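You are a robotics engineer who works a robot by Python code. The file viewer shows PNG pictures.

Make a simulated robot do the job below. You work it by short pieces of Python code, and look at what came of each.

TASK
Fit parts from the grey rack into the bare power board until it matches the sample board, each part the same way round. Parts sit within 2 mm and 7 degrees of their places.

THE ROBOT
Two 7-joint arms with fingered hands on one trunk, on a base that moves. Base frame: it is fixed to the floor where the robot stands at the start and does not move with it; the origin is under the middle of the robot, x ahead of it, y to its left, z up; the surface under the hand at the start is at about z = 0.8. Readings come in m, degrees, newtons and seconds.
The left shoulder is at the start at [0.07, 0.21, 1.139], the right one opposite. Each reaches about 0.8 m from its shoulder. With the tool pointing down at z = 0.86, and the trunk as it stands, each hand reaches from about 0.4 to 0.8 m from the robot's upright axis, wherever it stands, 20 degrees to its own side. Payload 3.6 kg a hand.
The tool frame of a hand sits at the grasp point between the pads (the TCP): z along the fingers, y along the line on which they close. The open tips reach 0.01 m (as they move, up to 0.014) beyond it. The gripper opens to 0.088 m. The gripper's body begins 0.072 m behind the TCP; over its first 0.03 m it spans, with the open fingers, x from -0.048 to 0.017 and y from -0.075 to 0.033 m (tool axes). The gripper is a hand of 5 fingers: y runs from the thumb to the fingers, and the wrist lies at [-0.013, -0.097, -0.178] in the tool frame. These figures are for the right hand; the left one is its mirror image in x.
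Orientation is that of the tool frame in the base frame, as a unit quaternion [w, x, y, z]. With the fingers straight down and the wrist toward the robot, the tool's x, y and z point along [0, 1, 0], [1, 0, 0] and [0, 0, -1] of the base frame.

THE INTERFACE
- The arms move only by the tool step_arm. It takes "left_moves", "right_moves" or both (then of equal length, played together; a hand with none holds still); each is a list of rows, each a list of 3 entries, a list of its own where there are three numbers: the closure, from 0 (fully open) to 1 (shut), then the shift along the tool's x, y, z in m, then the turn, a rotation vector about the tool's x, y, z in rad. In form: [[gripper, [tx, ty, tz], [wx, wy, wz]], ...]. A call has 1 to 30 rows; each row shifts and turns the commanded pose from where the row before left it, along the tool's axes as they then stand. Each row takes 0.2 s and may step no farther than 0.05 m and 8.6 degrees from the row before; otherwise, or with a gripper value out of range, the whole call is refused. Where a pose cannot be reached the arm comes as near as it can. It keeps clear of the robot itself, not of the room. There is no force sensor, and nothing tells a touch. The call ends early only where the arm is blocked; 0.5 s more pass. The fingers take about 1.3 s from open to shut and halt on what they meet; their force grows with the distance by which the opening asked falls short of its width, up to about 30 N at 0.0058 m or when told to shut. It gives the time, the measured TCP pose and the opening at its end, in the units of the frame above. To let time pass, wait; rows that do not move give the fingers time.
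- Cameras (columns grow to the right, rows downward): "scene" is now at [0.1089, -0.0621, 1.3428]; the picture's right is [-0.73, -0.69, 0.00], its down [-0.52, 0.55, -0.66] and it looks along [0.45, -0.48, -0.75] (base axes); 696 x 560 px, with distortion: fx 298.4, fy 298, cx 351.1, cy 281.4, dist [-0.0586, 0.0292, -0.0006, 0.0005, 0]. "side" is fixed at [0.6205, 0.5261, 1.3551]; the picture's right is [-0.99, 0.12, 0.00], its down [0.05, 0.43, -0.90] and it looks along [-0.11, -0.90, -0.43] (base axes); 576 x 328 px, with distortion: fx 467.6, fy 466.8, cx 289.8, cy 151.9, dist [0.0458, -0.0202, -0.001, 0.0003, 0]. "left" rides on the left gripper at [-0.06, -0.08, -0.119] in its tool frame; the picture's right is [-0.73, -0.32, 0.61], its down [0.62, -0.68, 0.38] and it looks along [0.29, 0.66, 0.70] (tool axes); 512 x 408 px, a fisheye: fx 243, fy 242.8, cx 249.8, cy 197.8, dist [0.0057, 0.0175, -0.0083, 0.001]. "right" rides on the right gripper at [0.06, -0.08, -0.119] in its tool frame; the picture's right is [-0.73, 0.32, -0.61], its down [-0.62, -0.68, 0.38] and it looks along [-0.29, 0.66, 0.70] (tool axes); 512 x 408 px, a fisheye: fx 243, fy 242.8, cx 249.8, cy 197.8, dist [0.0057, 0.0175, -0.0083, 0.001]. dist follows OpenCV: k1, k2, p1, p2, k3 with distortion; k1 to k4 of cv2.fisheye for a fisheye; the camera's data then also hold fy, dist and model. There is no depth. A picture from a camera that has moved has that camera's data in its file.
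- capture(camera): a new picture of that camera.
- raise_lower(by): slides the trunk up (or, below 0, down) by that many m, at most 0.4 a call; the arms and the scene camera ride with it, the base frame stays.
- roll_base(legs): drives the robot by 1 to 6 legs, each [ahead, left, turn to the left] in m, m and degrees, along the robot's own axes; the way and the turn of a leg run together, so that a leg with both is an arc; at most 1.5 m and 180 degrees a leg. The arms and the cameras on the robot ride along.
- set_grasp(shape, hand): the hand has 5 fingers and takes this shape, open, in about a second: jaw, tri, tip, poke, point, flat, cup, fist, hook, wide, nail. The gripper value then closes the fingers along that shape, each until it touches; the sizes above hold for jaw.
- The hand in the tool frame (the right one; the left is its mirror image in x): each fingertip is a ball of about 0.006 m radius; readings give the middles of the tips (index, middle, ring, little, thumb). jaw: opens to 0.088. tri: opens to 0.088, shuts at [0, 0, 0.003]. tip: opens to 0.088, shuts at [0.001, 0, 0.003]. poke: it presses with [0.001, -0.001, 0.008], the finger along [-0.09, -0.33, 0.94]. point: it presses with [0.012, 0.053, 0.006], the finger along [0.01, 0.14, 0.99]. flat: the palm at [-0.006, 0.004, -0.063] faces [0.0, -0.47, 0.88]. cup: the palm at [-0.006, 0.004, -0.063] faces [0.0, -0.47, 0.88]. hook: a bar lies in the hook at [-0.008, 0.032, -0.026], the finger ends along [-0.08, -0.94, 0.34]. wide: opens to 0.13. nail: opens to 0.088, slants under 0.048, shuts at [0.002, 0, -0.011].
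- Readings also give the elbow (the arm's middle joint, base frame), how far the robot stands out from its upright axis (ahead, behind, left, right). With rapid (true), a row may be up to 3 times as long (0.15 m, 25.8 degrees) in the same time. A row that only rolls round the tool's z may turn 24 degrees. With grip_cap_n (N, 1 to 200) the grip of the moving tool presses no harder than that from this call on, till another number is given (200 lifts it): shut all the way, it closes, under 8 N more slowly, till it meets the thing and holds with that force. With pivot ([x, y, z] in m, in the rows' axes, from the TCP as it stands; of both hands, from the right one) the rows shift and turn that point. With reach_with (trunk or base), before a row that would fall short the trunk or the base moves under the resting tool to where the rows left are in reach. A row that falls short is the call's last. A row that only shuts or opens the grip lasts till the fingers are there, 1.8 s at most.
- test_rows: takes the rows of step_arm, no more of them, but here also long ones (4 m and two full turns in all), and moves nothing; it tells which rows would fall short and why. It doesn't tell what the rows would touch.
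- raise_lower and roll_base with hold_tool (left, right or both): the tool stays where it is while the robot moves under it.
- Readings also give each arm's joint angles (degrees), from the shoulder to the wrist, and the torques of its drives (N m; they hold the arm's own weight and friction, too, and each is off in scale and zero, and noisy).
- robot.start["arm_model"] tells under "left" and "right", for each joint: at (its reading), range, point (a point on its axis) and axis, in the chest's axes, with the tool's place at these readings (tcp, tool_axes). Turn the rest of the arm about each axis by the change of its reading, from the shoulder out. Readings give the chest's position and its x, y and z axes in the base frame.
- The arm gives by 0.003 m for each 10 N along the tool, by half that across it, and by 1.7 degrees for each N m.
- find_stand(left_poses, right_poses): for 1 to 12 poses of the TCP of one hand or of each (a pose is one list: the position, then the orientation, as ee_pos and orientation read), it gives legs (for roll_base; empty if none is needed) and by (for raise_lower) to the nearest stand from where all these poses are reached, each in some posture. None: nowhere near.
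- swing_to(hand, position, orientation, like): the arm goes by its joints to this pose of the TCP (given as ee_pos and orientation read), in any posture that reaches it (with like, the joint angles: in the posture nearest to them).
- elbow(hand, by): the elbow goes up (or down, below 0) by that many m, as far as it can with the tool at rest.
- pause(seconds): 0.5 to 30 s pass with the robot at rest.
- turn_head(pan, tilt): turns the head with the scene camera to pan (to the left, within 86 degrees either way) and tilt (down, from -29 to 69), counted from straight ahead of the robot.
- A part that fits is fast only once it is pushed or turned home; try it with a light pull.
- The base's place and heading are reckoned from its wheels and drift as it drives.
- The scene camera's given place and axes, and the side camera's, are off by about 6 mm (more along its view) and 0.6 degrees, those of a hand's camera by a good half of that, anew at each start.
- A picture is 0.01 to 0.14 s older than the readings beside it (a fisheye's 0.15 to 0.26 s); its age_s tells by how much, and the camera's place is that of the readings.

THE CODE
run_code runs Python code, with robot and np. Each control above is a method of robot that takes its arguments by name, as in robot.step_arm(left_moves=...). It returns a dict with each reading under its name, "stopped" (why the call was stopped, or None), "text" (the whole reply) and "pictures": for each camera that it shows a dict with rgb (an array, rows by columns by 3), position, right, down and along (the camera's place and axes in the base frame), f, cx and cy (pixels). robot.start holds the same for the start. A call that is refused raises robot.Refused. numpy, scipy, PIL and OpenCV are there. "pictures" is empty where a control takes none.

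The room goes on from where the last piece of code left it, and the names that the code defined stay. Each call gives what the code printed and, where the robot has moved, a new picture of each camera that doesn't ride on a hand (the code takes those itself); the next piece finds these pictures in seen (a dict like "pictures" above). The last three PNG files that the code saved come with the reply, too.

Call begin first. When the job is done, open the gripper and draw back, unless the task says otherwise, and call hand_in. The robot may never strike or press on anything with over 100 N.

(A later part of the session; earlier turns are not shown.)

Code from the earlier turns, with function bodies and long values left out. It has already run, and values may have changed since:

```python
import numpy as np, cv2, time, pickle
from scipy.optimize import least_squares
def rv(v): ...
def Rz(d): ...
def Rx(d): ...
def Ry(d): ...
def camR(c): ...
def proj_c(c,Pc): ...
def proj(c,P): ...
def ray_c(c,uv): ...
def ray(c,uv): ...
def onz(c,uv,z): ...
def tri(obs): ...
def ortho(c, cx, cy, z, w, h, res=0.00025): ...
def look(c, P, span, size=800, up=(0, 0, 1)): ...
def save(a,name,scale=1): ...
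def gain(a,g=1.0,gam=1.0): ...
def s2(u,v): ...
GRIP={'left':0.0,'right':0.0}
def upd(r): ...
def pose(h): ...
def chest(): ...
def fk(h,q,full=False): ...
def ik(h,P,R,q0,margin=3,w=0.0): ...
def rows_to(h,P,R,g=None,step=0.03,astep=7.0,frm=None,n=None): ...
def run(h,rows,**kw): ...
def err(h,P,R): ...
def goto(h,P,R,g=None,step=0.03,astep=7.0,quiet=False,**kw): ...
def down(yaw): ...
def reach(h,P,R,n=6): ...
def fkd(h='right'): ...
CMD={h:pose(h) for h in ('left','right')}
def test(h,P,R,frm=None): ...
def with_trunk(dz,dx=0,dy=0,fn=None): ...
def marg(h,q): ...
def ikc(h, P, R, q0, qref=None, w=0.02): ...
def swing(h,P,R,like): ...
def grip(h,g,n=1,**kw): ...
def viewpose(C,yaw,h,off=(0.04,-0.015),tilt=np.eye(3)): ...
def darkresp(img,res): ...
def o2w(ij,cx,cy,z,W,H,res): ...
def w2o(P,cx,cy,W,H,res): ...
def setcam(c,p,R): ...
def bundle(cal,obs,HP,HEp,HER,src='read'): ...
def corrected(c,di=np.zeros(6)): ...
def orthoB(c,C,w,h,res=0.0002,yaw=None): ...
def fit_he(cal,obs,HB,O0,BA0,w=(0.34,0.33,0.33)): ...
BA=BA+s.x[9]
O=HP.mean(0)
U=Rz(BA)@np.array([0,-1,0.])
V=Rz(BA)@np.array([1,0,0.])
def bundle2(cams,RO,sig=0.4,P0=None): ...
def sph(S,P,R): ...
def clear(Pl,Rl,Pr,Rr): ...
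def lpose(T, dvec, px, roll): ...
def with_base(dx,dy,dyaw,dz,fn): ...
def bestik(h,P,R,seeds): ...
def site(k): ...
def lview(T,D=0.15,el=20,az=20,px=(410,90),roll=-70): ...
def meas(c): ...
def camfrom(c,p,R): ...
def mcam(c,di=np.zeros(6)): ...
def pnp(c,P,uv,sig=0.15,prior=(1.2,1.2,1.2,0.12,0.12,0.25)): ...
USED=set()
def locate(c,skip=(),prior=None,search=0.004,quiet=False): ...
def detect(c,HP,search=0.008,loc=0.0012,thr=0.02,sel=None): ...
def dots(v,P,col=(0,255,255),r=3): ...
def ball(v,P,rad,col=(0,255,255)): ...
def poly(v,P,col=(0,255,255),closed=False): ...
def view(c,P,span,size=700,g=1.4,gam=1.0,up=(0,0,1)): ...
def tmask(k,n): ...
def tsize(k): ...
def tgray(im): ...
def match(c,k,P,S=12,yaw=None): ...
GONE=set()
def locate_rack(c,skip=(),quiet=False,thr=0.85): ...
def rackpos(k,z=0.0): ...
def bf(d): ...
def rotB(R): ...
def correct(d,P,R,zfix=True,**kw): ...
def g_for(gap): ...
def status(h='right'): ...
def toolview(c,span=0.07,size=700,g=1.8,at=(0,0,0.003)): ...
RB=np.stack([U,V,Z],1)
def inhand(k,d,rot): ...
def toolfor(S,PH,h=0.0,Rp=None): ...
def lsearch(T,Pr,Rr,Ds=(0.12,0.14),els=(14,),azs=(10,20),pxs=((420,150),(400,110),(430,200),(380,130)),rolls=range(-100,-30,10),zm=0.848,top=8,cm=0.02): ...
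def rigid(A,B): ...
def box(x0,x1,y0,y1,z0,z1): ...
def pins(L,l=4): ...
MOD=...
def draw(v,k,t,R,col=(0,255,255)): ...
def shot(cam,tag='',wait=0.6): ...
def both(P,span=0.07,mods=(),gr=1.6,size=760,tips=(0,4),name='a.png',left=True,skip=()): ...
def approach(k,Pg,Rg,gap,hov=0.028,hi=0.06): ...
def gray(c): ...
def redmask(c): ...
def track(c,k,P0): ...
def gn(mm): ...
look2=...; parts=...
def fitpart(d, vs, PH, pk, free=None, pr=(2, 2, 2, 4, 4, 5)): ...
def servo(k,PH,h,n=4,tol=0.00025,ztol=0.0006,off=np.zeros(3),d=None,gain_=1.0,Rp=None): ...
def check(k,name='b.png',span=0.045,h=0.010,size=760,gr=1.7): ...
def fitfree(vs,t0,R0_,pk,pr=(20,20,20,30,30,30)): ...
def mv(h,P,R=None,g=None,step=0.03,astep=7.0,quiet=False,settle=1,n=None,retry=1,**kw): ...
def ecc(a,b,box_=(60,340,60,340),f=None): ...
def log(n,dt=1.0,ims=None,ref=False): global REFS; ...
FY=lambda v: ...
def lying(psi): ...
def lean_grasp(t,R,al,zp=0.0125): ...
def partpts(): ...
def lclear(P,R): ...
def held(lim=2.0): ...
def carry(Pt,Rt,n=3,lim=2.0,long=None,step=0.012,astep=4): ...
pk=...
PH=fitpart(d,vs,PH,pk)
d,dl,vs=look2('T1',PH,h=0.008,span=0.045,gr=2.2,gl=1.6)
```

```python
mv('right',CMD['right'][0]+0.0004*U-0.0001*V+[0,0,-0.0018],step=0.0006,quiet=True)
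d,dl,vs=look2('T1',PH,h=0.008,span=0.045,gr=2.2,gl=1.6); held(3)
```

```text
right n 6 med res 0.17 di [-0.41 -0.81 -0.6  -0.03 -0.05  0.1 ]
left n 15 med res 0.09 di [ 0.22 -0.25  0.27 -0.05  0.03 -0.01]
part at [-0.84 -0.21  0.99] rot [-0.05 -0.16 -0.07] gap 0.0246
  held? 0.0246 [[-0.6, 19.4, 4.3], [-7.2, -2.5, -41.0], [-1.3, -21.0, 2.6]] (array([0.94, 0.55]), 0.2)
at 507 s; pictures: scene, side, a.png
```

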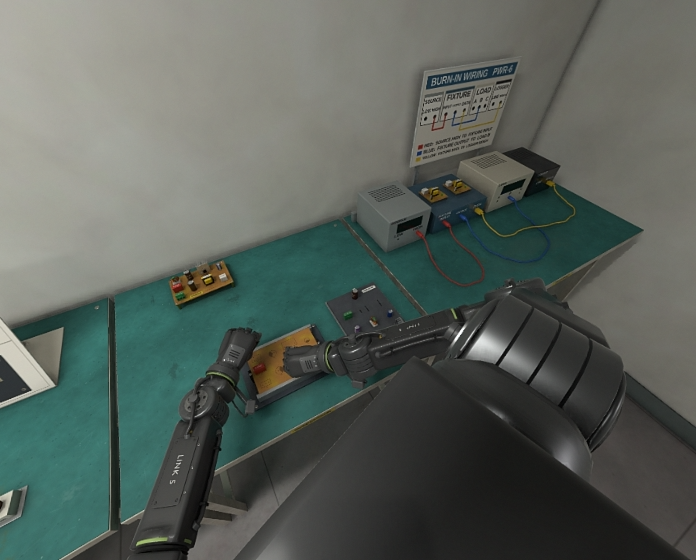

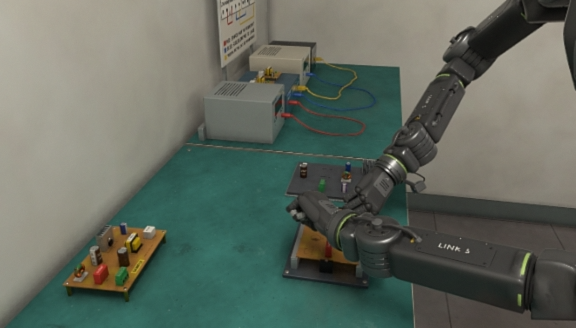

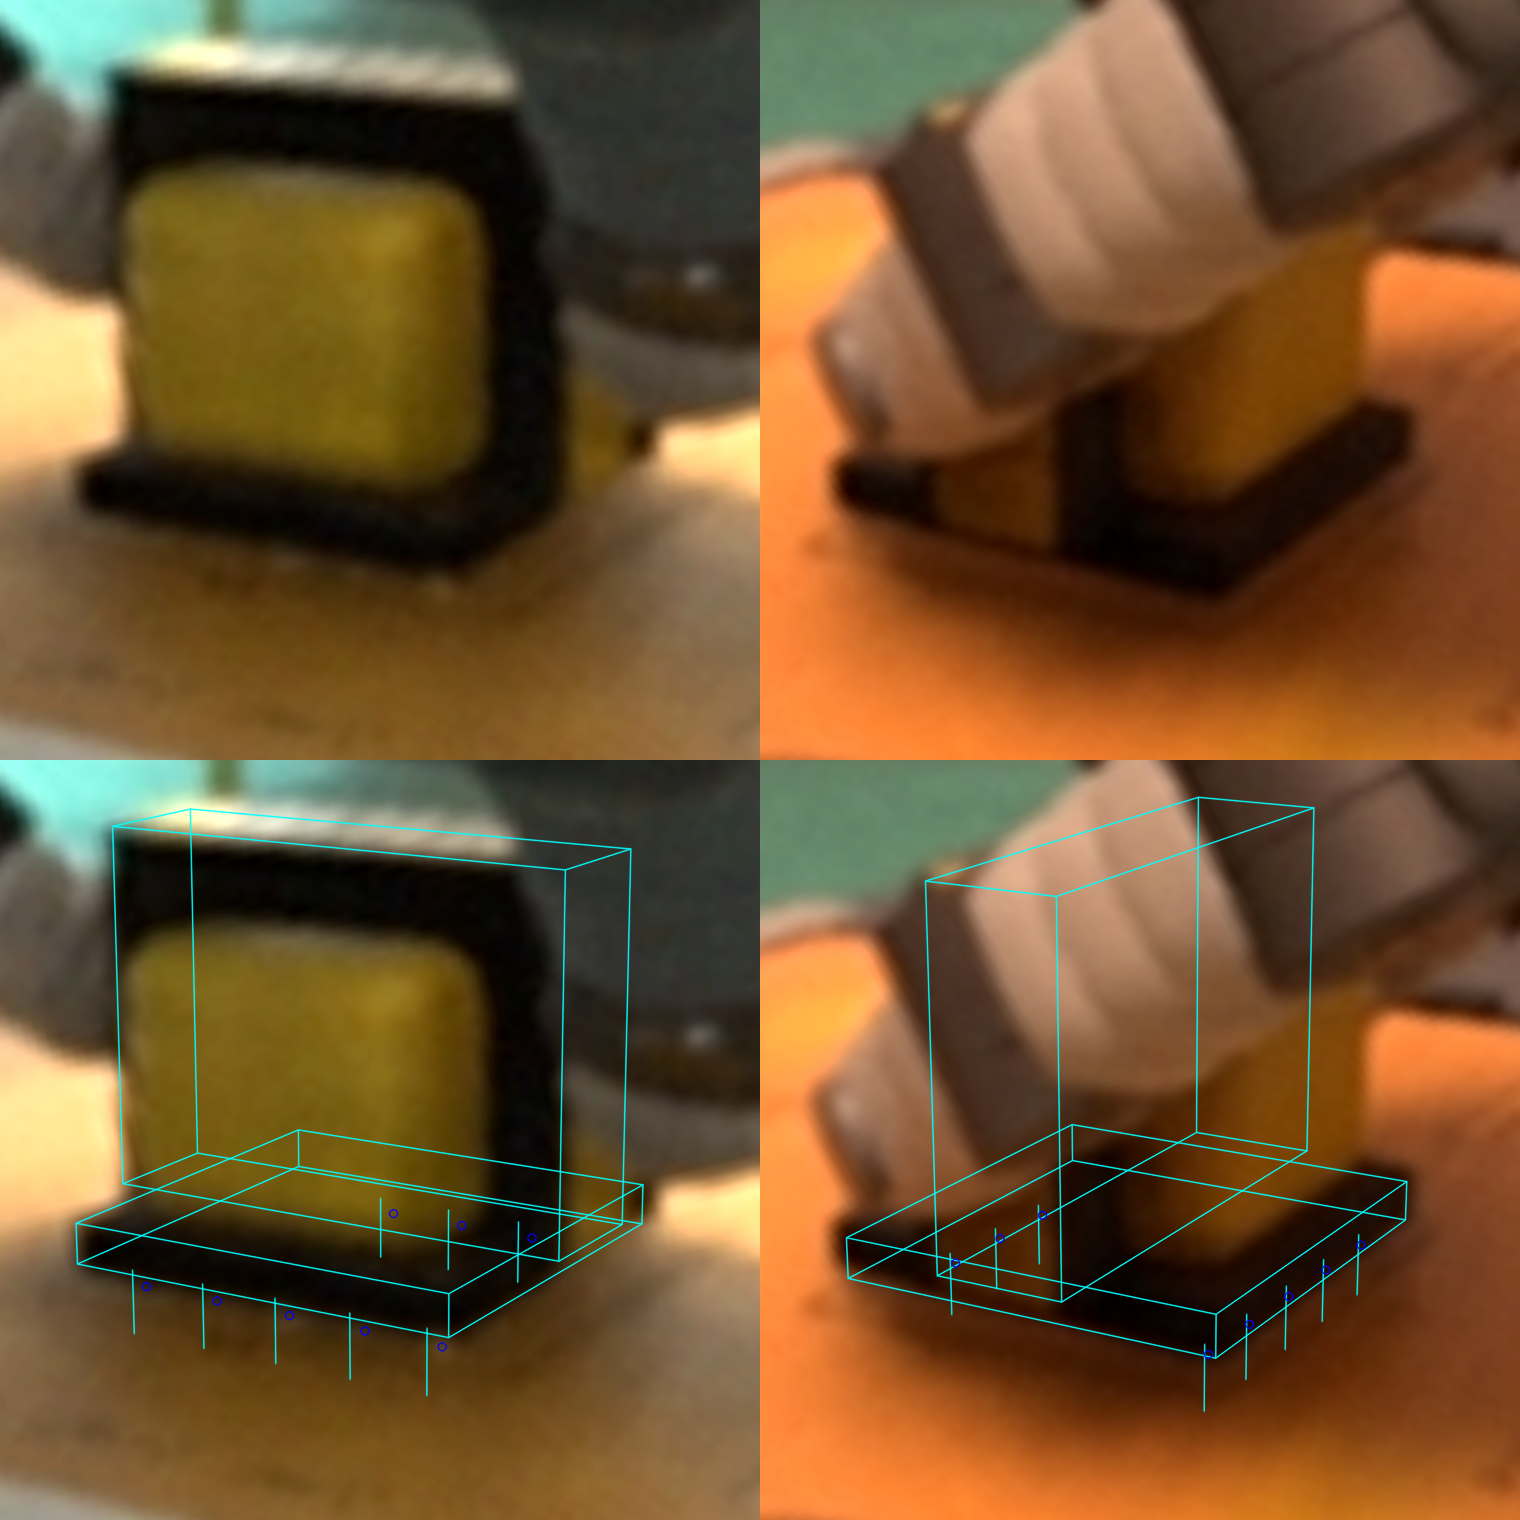

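```python
mv('right',CMD['right'][0]+0.0003*U+[0,0,-0.0022],step=0.0007,quiet=True)
d,dl,vs=look2('T1',PH,h=0.008,span=0.045,gr=2.2,gl=1.6,model=False)
grip('right',gn(40),2)
mv('right',CMD['right'][0]+[0,0,0.025]-0.01*V,step=0.006,quiet=True)
_=check('T1',span=0.05,h=0.012,gr=2.0)
```

```text
right n 6 med res 0.08 di [-0.13 -1.03 -0.56 -0.04 -0.04  0.1 ]
left n 16 med res 0.1 di [ 0.17 -0.26  0.36 -0.02  0.03 -0.01]
part at [-0.5  -0.21 -1.06] rot [-0.07 -0.22 -0.1 ] gap 0.0246
right n 12 med res 0.16 di [ 0.51 -0.49 -0.91 -0.01 -0.19  0.1 ]
left n 13 med res 0.11 di [ 0.08 -0.23  0.45 -0.02 -0.06 -0.03]
at 513 s; pictures: scene, side, a.png, b.png
```

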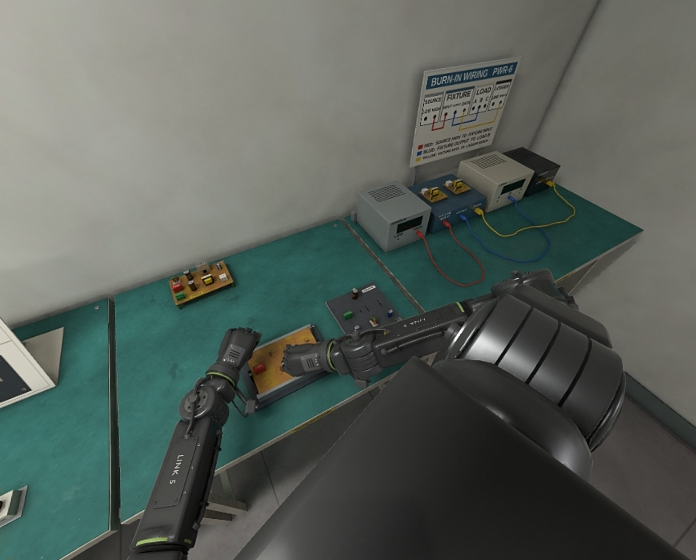

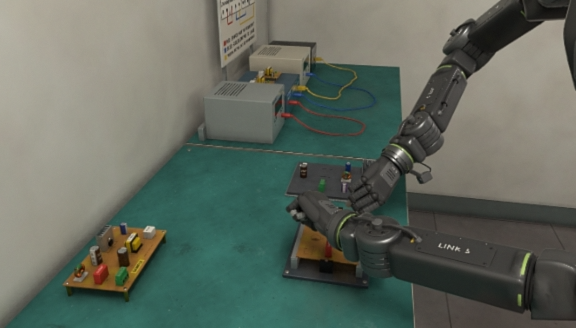

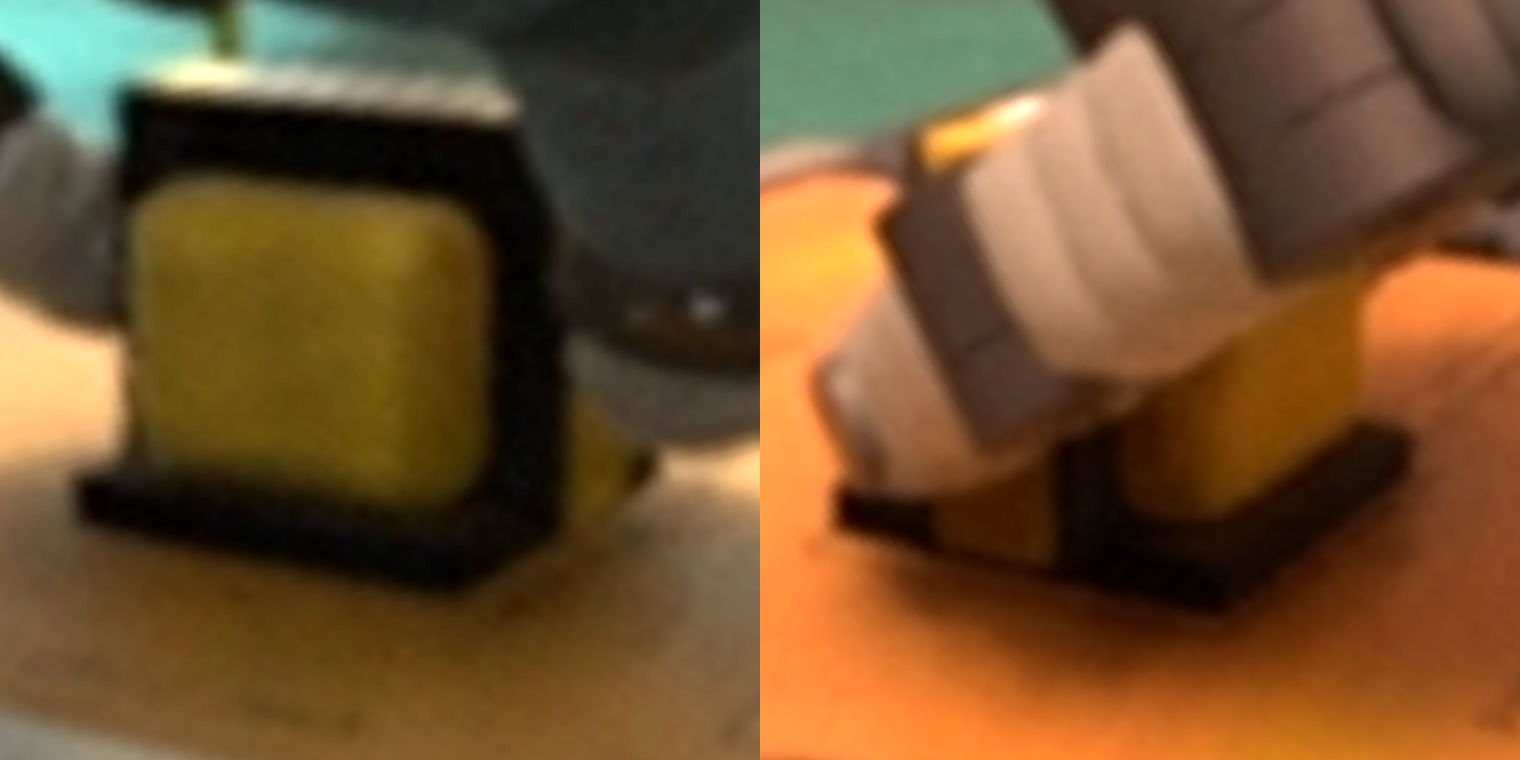

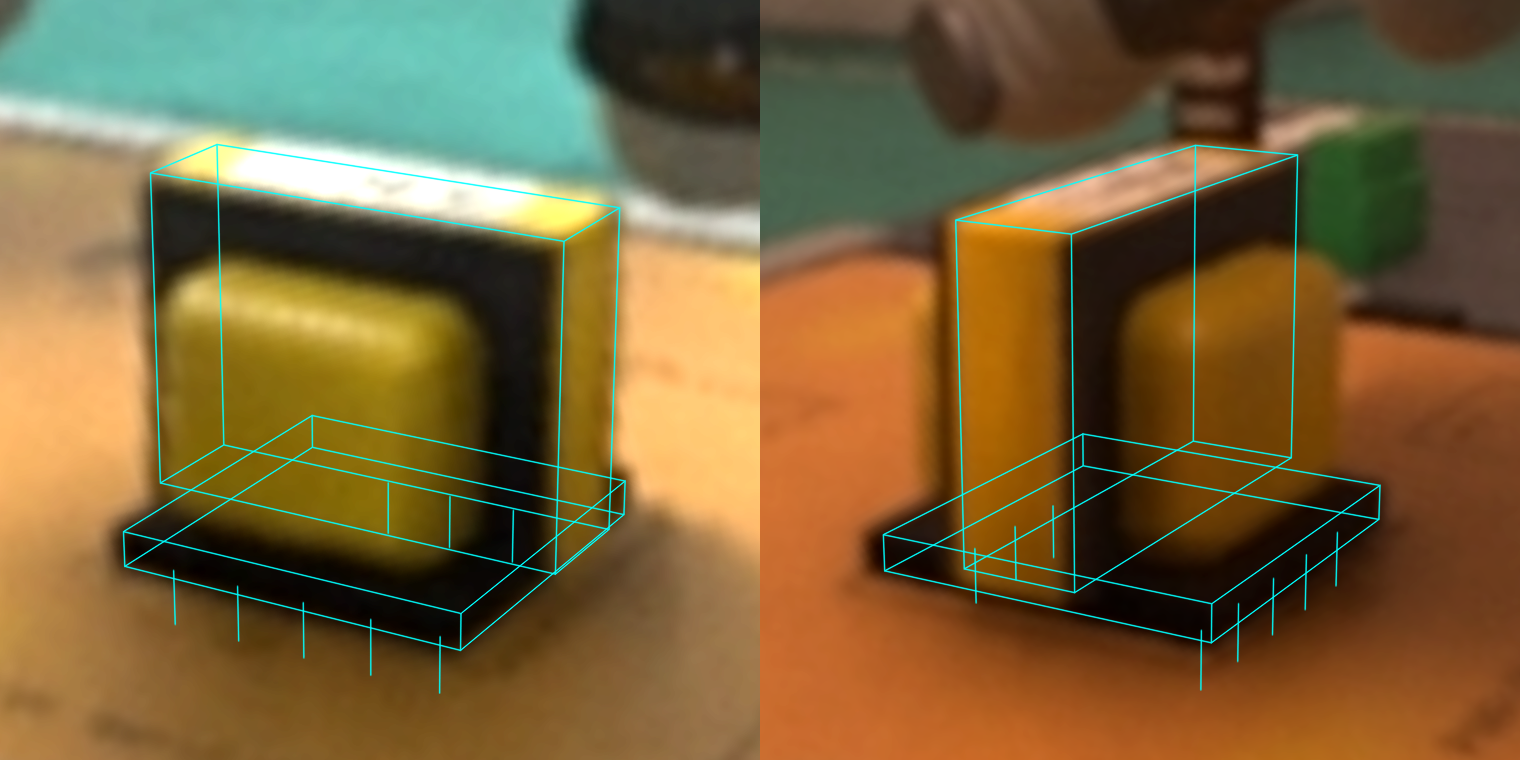

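```python
USED.add('T1')
MOD['T1']=box(-15,15,-4.5,4.5,3,25)+box(-11,11,-10.5,10.5,5,20)+box(-13,13,-12.5,12.5,0.5,3)+pins([(x,-10) for x in(-10,-5,0,5,10)]+[(x,10) for x in(-5,0,5)])
def cyl(r,z0,z1,n=40):
    a=np.linspace(0,2*np.pi,n+1); return [np.c_[r*np.cos(a),r*np.sin(a),np.full(n+1,z)]*1e-3 for z in (z0,z1)]
def stripe(r,z0,z1,ang,half):
    return [np.array([[r*np.cos(np.radians(ang+s)),r*np.sin(np.radians(ang+s)),z] for z in(z0,z1)])*1e-3 for s in(-half,half)]+[np.array([[0,0,z1],[r*np.cos(np.radians(ang)),r*np.sin(np.radians(ang)),z1]])*1e-3]
MOD['C4']=cyl(6.25,0.5,21)+stripe(6.25,0.5,21,-90,30)+pins([(0,-2.5),(0,2.5)])
mv('right',CMD['right'][0]+[0,0,0.03],quiet=True)
mv('right',O+0.12*U+[0,0,0.08],down(BA+90),astep=6)
upd(robot.set_grasp(shape='tri',hand='right')); GRIP['right']=0
def lsearch(T,Pr,Rr,Ds=(0.12,0.14),els=(14,),azs=(10,20),pxs=((420,150),(400,110),(430,200),(380,130)),rolls=range(-100,-30,10),zm=0.835,cm=0.02,pm=0.012):
    out=[]
    for D in Ds:
      for el in els:
        for az in azs:
          for px in pxs:
            for roll in rolls:
                P,R=lview(T,D,el,az,px,roll); cl_,zmin=clear(P,R,Pr,Rr); pc=lclear(P,R)
                if cl_<cm or zmin<zm or pc<pm: continue
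                q,e=ikc('left',P,R,np.array([35,3,-65,55,0,20,10.]))
                if e<1 and marg('left',q).min()>8: out.append((D,el,az,px,roll,float(round(cl_,3)),float(round(zmin,3)),float(round(pc,3)),q.round(0),int(marg('left',q).min())))
    return sorted(out,key=lambda o:(o[0],o[1],-o[-1]))
S=site('C4')
for o in lsearch(S+[0,0,0.006],S+[0,0,0.025],down(BA),Ds=(0.15,0.17,0.19,0.21),els=(15,19),azs=(10,15),rolls=(-80,-65,-50))[:12]: print(o)
k='C4'; Rg=down(BA+90); Pg=rackpos(k,0.0145+0.004)-Rg@np.array([0,0.0006,0])
d=approach(k,Pg,Rg,0.023); status()
save(toolview(d,0.06,700,2)['rgb'],'a.png')
```

```text
right cmd [ 0.4091 -0.3138  0.9115] read-cmd mm [-0.2 -0.1 -0.8] deg [-0.1   0.13  0.16] gap 0.037 q [ 47  76 -77 101 112 -42 -68]
(0.17, 15, 15, (400, 110), -50, 0.022, 0.859, 0.02, array([ 48.,  -9., -82.,  32.,   5.,  40.,   0.]), 13)
(0.17, 19, 15, (400, 110), -65, 0.031, 0.872, 0.027, array([ 50., -13., -84.,  26.,   1.,  33.,  18.]), 10)
(0.19, 15, 15, (400, 110), -50, 0.037, 0.865, 0.038, array([ 47.,  -4., -80.,  41.,   1.,  37.,   2.]), 19)
(0.19, 15, 15, (420, 150), -50, 0.031, 0.864, 0.037, array([ 48.,  -7., -81.,  32.,   0.,  51.,   4.]), 16)
(0.19, 15, 15, (380, 130), -50, 0.023, 0.865, 0.038, array([ 49.,  -6., -82.,  36.,  -6.,  39.,  10.]), 16)
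(0.19, 15, 15, (400, 110), -65, 0.049, 0.865, 0.038, array([ 48.,  -8., -81.,  31.,   2.,  36.,  17.]), 15)
(0.19, 15, 10, (400, 110), -50, 0.037, 0.865, 0.037, array([ 51., -12., -83.,  22.,  -0.,  50.,   6.]), 10)
(0.19, 15, 15, (380, 130), -65, 0.034, 0.865, 0.038, array([ 50., -14., -83.,  19.,  -5.,  44.,  24.]), 9)
(0.19, 15, 15, (420, 150), -65, 0.041, 0.863, 0.037, array([ 50., -15., -82.,  15.,   4.,  55.,  16.]), 8)
(0.19, 19, 15, (400, 110), -50, 0.034, 0.878, 0.044, array([ 48.,  -3., -80.,  45.,  -4.,  30.,   7.]), 20)
(0.19, 19, 15, (420, 150), -50, 0.027, 0.877, 0.043, array([ 49.,  -5., -81.,  39.,  -4.,  44.,   7.]), 17)
(0.19, 19, 15, (400, 110), -65, 0.045, 0.878, 0.044, array([ 49.,  -6., -82.,  37.,  -4.,  29.,  21.]), 17)
right cmd [ 0.3481 -0.4859  0.8888] read-cmd mm [ 1.3 -1.  -0.2] deg [-0.1   0.13  0.16] gap 0.025 q [  35   85  -74   78  141  -55 -110]
rack ['B', 'P', 'C4', 'K1', 'Q1', 'KIT'] [0.08 0.06 0.28 0.09 0.07 0.07] di [ 0.34 -0.61  0.05 -0.02 -0.01  0.02]
  correct by [ -0.81  -1.48 -21.83] [ 0.01  0.13 -0.09]
  correct by [ 0.18  0.67 -5.44] [ 0.03  0.08 -0.1 ]
rack ['B', 'P', 'C4', 'K1', 'Q1', 'KIT'] [0.14 0.03 0.12 0.07 0.1  0.08] di [ 0.25 -0.81 -0.93 -0.01 -0.01  0.05]
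left over [ 0.13 -0.02 -0.33] [0.14 0.3  0.09]
gap 0.0252 tips [[6.7, 18.4, 3.4], [-7.7, 19.3, 2.3], [0.2, -18.9, 2.0]]
at 526 s; pictures: scene, side, a.png
```

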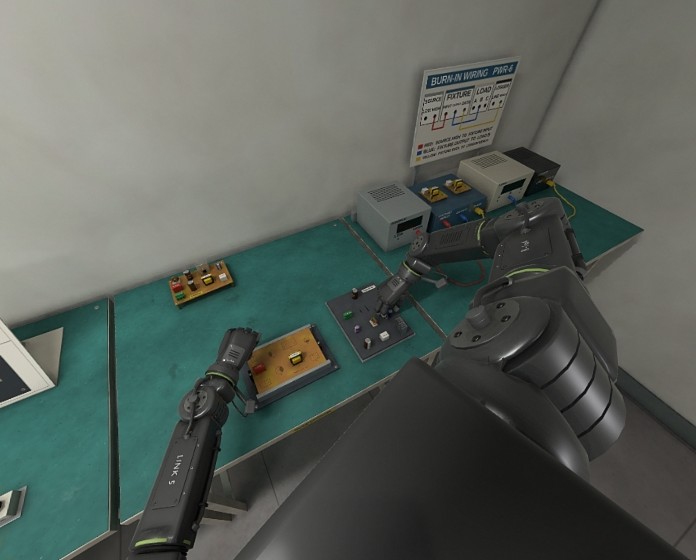

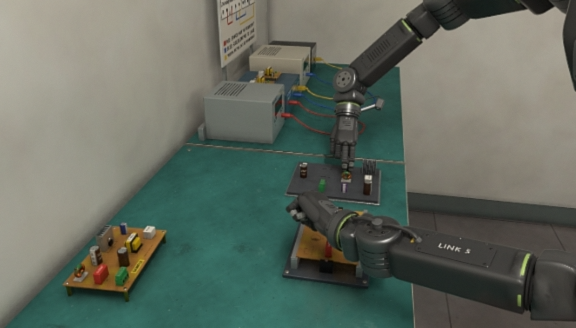

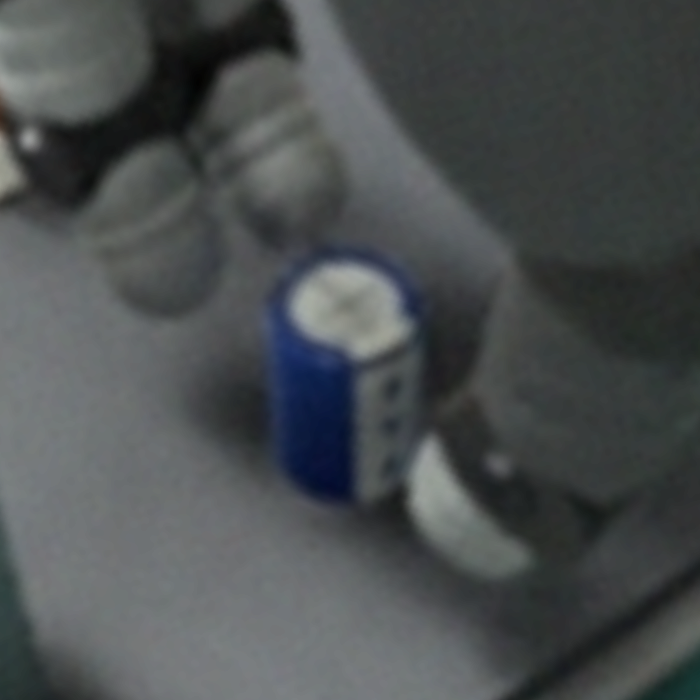

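```python
FB=lambda v:np.clip((v[...,2].astype(np.float32)-1.5*v[...,0]-2)/8,0,1).astype(np.float32); FEAT=FB
d0=d; ims=[]; log(1,0.5,ims,ref=True)
grip('right',gn(9.6),2); status(); log(4,ims=ims)
dG=locate_rack(shot('right',wait=0)); log(1,0.5,ref=True)
mv('right',CMD['right'][0]+[0,0,0.0028],step=0.0014,quiet=True); log(4,ims=ims)
save(np.hstack(ims),'a.png')
```

```text
526.2 0.0252 [[6.7, 18.4, 3.4], [-7.7, 19.3, 2.3], [0.2, -18.9, 2.0]] (array([0., 0.]), 0.0)
gap 0.0097 tips [[7.9, 11.2, 2.6], [-7.9, 8.2, 2.1], [0.6, -9.2, 2.0]]
529.1 0.0093 [[7.5, 10.1, 3.0], [-6.4, 9.3, 3.5], [0.6, -9.2, 2.0]] (array([-1.78, -0.77]), -1.6)
530.1 0.0109 [[7.7, 10.5, 2.9], [-7.2, 10.2, 2.9], [0.7, -10.0, 1.6]] (array([-1.62, -0.03]), -0.9)
531.1 0.0075 [[7.7, 10.5, 2.9], [-6.6, 9.0, 3.2], [0.5, -9.5, 2.8]] (array([-1.82, -0.45]), -0.2)
532.1 0.0075 [[6.9, 11.4, 4.2], [-7.2, 10.6, 3.6], [0.0, -11.5, 2.6]] (array([-1.39, -0.05]), 0.3)
rack ['B', 'P', 'K1', 'Q1', 'KIT'] [0.13 0.05 0.04 0.05 0.05] di [ 0.35 -0.75 -1.02  0.   -0.01  0.03]
532.6 0.0104 [[6.8, 11.1, 3.0], [-7.2, 10.6, 3.6], [-0.5, -12.0, 2.2]] (array([ 0., -0.]), -0.0)
535.0 0.0083 [[7.0, 11.3, 4.0], [-6.9, 9.6, 3.7], [0.3, -11.0, 2.4]] (array([-0.36,  0.31]), -3.1)
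536.0 0.0084 [[7.0, 11.3, 4.0], [-7.6, 9.8, 3.3], [0.3, -11.0, 2.4]] (array([-0.09,  0.24]), -2.2)
537.0 0.0084 [[7.0, 11.3, 4.0], [-7.6, 9.8, 3.3], [0.3, -11.0, 2.4]] (array([-0.09,  0.3 ]), -2.4)
538.0 0.0084 [[7.0, 11.3, 4.0], [-7.6, 9.8, 3.3], [0.3, -11.0, 2.4]] (array([-0.09,  0.24]), -2.1)
at 538 s; pictures: scene, side, a.png
```

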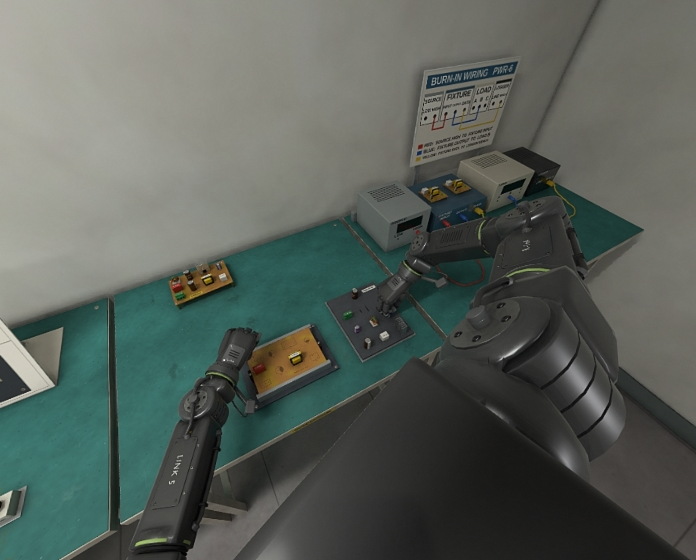

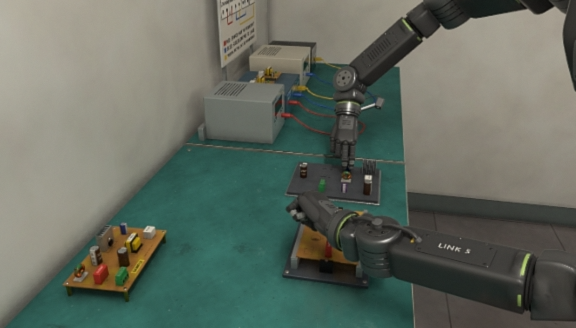

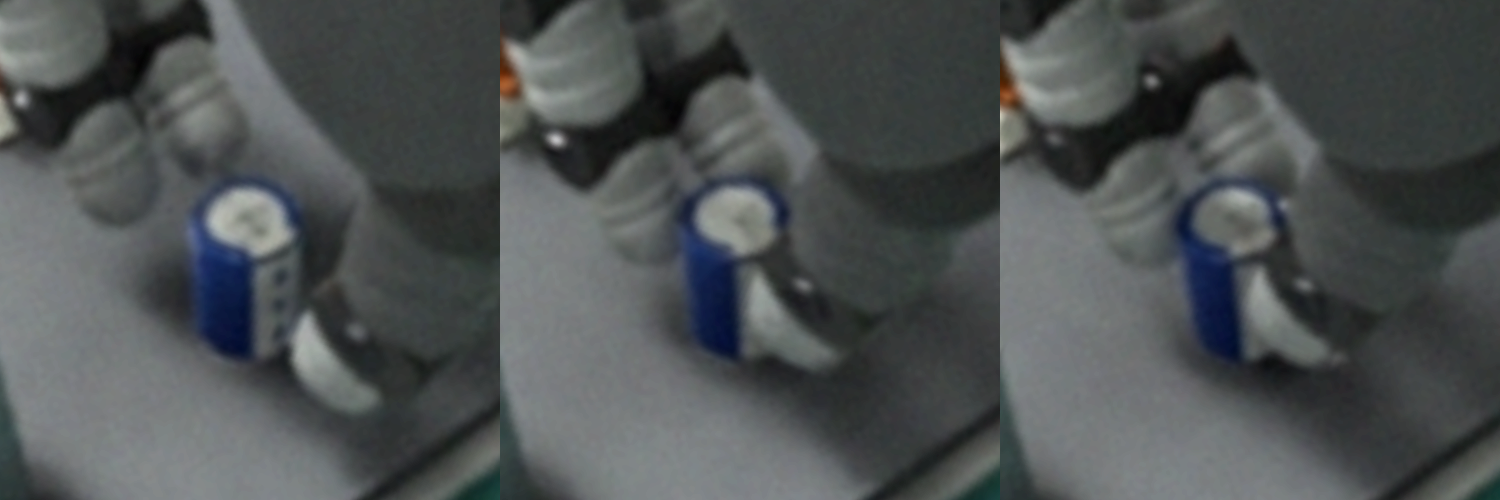

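```python
PH=inhand('C4',dG,90); GONE.add('C4'); log(1,0.5,ref=True)
mv('right',CMD['right'][0]+[0,0,0.006],step=0.002,quiet=True); held(); held()
mv('right',CMD['right'][0]+[0,0,0.04],step=0.006,quiet=True); held()
Pl,Rl_=lview(S+[0,0,0.006],0.18,16,15,(400,110),-50); print(lclear(Pl,Rl_),clear(Pl,Rl_,*toolfor(S,PH,0.01)),test('left',Pl,Rl_)[:40])
mv('left',Pl,Rl_,step=0.01)
carry(*toolfor(S,PH,0.035))
mv('right',*toolfor(S,PH,0.010),step=0.005)
d,dl,vs=look2('C4',PH,h=0.016,span=0.045,gr=2.0,gl=1.4)
```

```text
538.5 0.0084 [[7.0, 11.3, 4.0], [-7.6, 9.8, 3.3], [0.3, -11.0, 2.4]] (array([-0., -0.]), -0.0)
  held? 0.0084 [[7.0, 11.3, 4.0], [-7.6, 9.8, 3.3], [0.3, -11.0, 2.4]] (array([-0.02, -0.1 ]), -0.2)
  held? 0.0084 [[7.0, 11.3, 4.0], [-7.6, 9.8, 3.3], [0.3, -11.0, 2.4]] (array([-0.01, -0.1 ]), -0.2)
  held? 0.0084 [[7.0, 11.3, 4.0], [-7.6, 9.8, 3.3], [0.3, -11.0, 2.4]] (array([-0.04, -0.08]), 0.3)
0.030112267094648766 (np.float64(0.027830319312947917), np.float64(0.8651815438717573)) every row is in reach
left fingertips at
left cmd [ 0.5429 -0.2212  0.9235] read-cmd mm [1.4 0.2 0.3] deg [-0.   -0.09  0.27] gap 0.0805 q [ 40  -8 -57  40 -34  38  17]
right cmd [ 0.381  -0.4134  0.8805] read-cmd mm [ 0.3  0.7 -1. ] deg [ 0.29 -0.07  0.31] gap 0.0084 q [ 37  87 -80  98 128 -21 -69]
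  held? 0.0084 [[7.0, 11.3, 4.0], [-7.6, 9.8, 3.3], [0.3, -11.0, 2.4]] (array([-0.11, -0.07]), 0.5)
right cmd [ 0.4145 -0.3418  0.8826] read-cmd mm [-0.7  0.1 -0.4] deg [-0.06 -0.06  0.31] gap 0.0084 q [ 39  80 -80 114  25 -29  58]
  held? 0.0084 [[7.0, 11.3, 4.0], [-7.6, 9.8, 3.3], [0.3, -11.0, 2.4]] (array([-0.11, -0.56]), -0.1)
right cmd [ 0.448  -0.2702  0.8847] read-cmd mm [-1.4  1.7 -1.2] deg [-0.23 -0.09  0.06] gap 0.0084 q [ 37  62 -73 118  15 -69  88]
  held? 0.0084 [[7.0, 11.3, 4.0], [-7.6, 9.8, 3.3], [0.3, -11.0, 2.4]] (array([ 0.19, -0.48]), 1.3)
right cmd [ 0.448  -0.2702  0.8597] read-cmd mm [ 0.7  1.3 -1.2] deg [-0.07 -0.11  0.06] gap 0.0084 q [ 35  60 -74 113  12 -66  89]
right n 19 med res 0.12 di [ 0.   -0.39 -0.95 -0.01  0.04  0.09]
left n 12 med res 0.19 di [-0.01  0.42  0.07  0.01 -0.03 -0.01]
part at [-0.23  0.23  9.02] rot [-0.01 -0.15  0.12] gap 0.0084
at 556 s; pictures: scene, side, a.png
```

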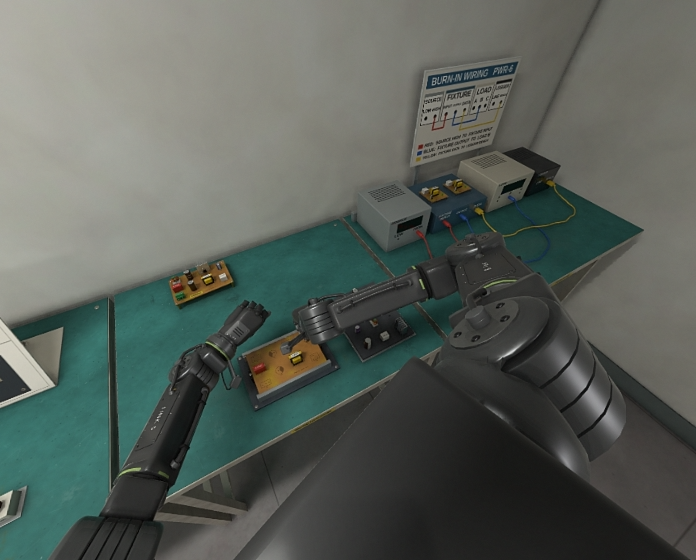

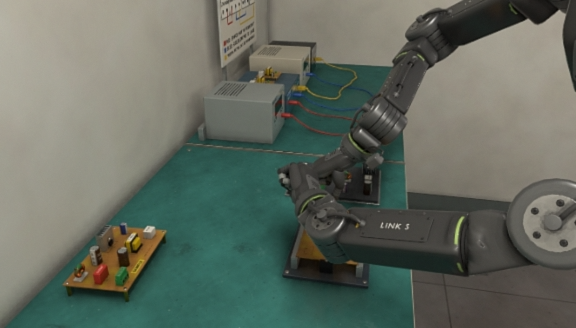

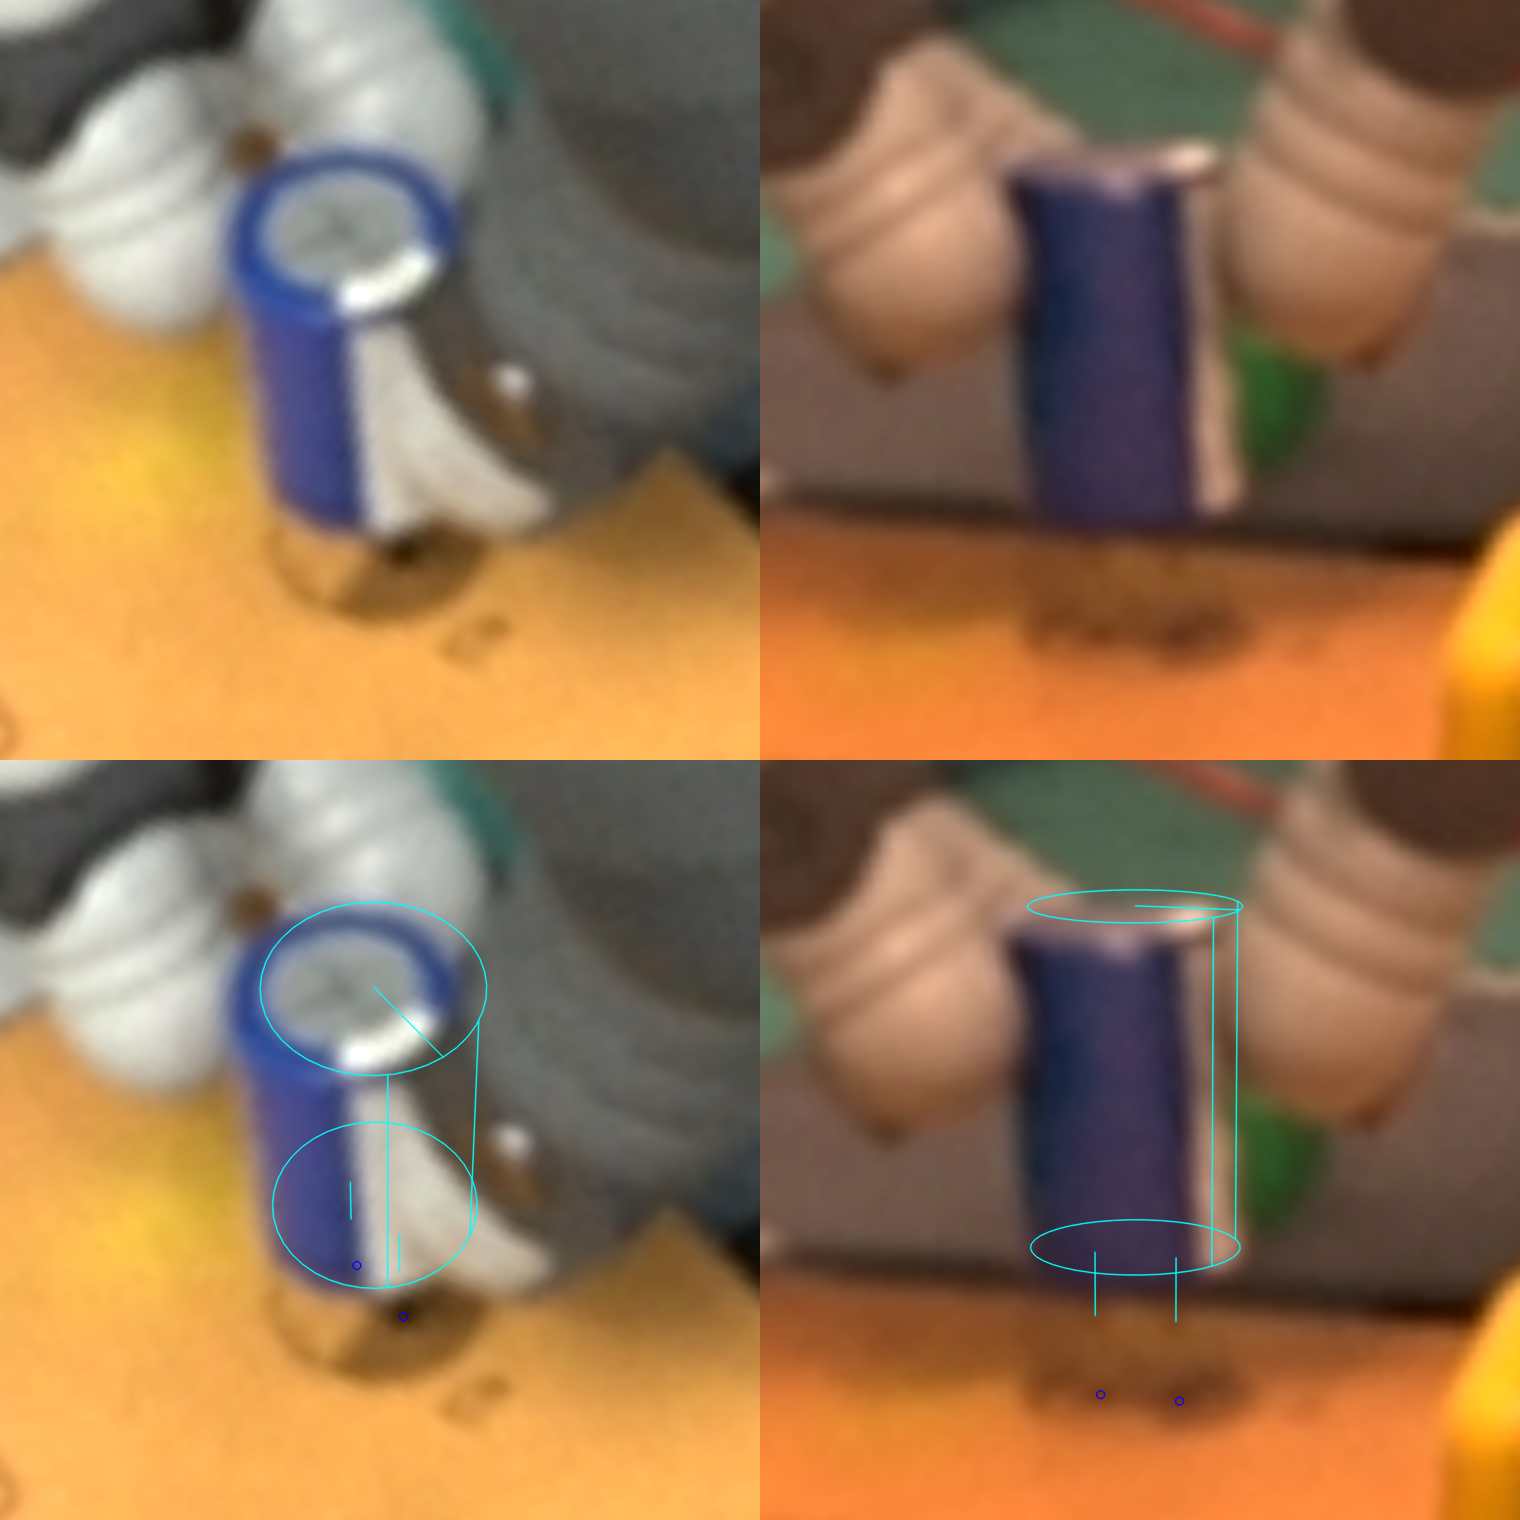

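```python
def fitpart(d,vs,PH,pk,free=None,pr=(2,2,2,4,4,5)):
    t0,R0_=parts(d,PH)
    def un(x): return t0+RB@x[:3]*1e-3, rv(RB@np.radians(x[3:6]))@R0_
    def f(x):
        t,R=un(x); r=[]
        for p in pk:
            sg=p[3] if len(p)>3 else 4.0; v=vs[p[0]]; px=np.array(p[2],float)
            if isinstance(p[1][0],str):
                if p[1][0]=='sil':
                    w=ray(v,px); n=np.cross(w,R[:,2]); n/=np.linalg.norm(n); q=t-v['position']
                    r.append([(abs(n@q)-p[1][1]*1e-3)*v['f']/np.linalg.norm(q)/sg])
                else:
                    c=proj(v,cyl(p[1][1],p[1][2],0,360)[0]@R.T+t); i=np.linalg.norm(c[:-1]-px,axis=1).argmin()
                    a,b=c[i],c[i+1]; n=np.array([b[1]-a[1],a[0]-b[0]]); r.append([n@(px-a)/np.linalg.norm(n)/sg])
            elif np.ndim(p[1])==2:
                a,b=proj(v,np.array(p[1])*1e-3@R.T+t); n=np.array([b[1]-a[1],a[0]-b[0]]); n/=np.linalg.norm(n)
                r.append([n@(px-a)/sg])
            else: r.append((proj(v,t+R@np.array(p[1])*1e-3)-px)/np.array(sg))
        return np.r_[np.concatenate(r),x/np.array(pr)]
    s=least_squares(f,np.zeros(6),diff_step=None,x_scale=1.0); t,R=un(s.x)
    print('change',s.x.round(2),'sd',np.sqrt(np.diag(np.linalg.inv(s.jac.T@s.jac))).round(2),'res',s.fun[:-6].round(1))
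    return d['R'].T@(t-d['P']),d['R'].T@R
def gen(r,ang,z0=0,z1=20): return tuple((r*np.cos(np.radians(ang)),r*np.sin(np.radians(ang)),z) for z in(z0,z1))
MOD['C4']=cyl(6.3,0.5,20.7)+stripe(6.3,0.5,20.7,-90,35)+pins([(0,-2.5),(0,2.5)])
r_=6.3; E=gen(r_,-125)
pk=[(0,(0,0,20.7),(340,229),3),(0,('sil',r_),(233,290)),(0,('sil',r_),(268,490)),(0,('rim',r_,20.5),(460,226)),(0,('rim',r_,20.5),(345,147)),(0,('rim',r_,0.8),(330,535),6),(0,('rim',r_,0.8),(385,538),6),(0,E,(345,335),3),(0,E,(367,520),3),
(1,('sil',r_),(250,200)),(1,('sil',r_),(268,490)),(1,('sil',r_),(485,490)),(1,('rim',r_,20.5),(360,182),6),(1,('rim',r_,0.5),(365,530),6),(1,E,(420,200)),(1,E,(438,500))]
PH=fitpart(d,vs,PH,pk,pr=(2,2,2,6,6,8))
d=servo('C4',PH,0.0075,n=3,tol=0.0005,d=d,gain_=0.8)
d,dl,vs=look2('C4',PH,h=0.014,span=0.04,gr=2.0,gl=1.5)
```

```text
change [-0.69 -0.27 -0.29 -3.98 -1.47 -1.92] sd [0.21 0.16 0.22 0.71 0.73 1.25] res [ 1.   0.6  0.9  0.1 -0.8 -1.1 -0.7 -0.9 -0.2 -0.5 -1.5  0.2  0.8 -0.4 -0.9  0.2  1.1]
 off [-0.92 -0.05  1.23] [-4.   -1.62 -1.79] n 19 gap 0.0084
 off [-0.04  0.52 -0.04] [0.13 0.21 0.24] n 20 gap 0.0084
 off [ 0.48 -0.52  0.08] [0.12 0.2  0.2 ] n 20 gap 0.0084
 off [ 0.45 -0.49  0.06] [0.13 0.21 0.21] n 20 gap 0.0084
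right n 20 med res 0.08 di [-0.62 -0.57 -0.59  0.02 -0.02  0.17]
left n 13 med res 0.17 di [-0.01  0.43  0.07  0.04 -0.02  0.02]
part at [ 0.46 -0.49  7.53] rot [0.11 0.23 0.21] gap 0.0084
at 560 s; pictures: scene, side, a.png
```

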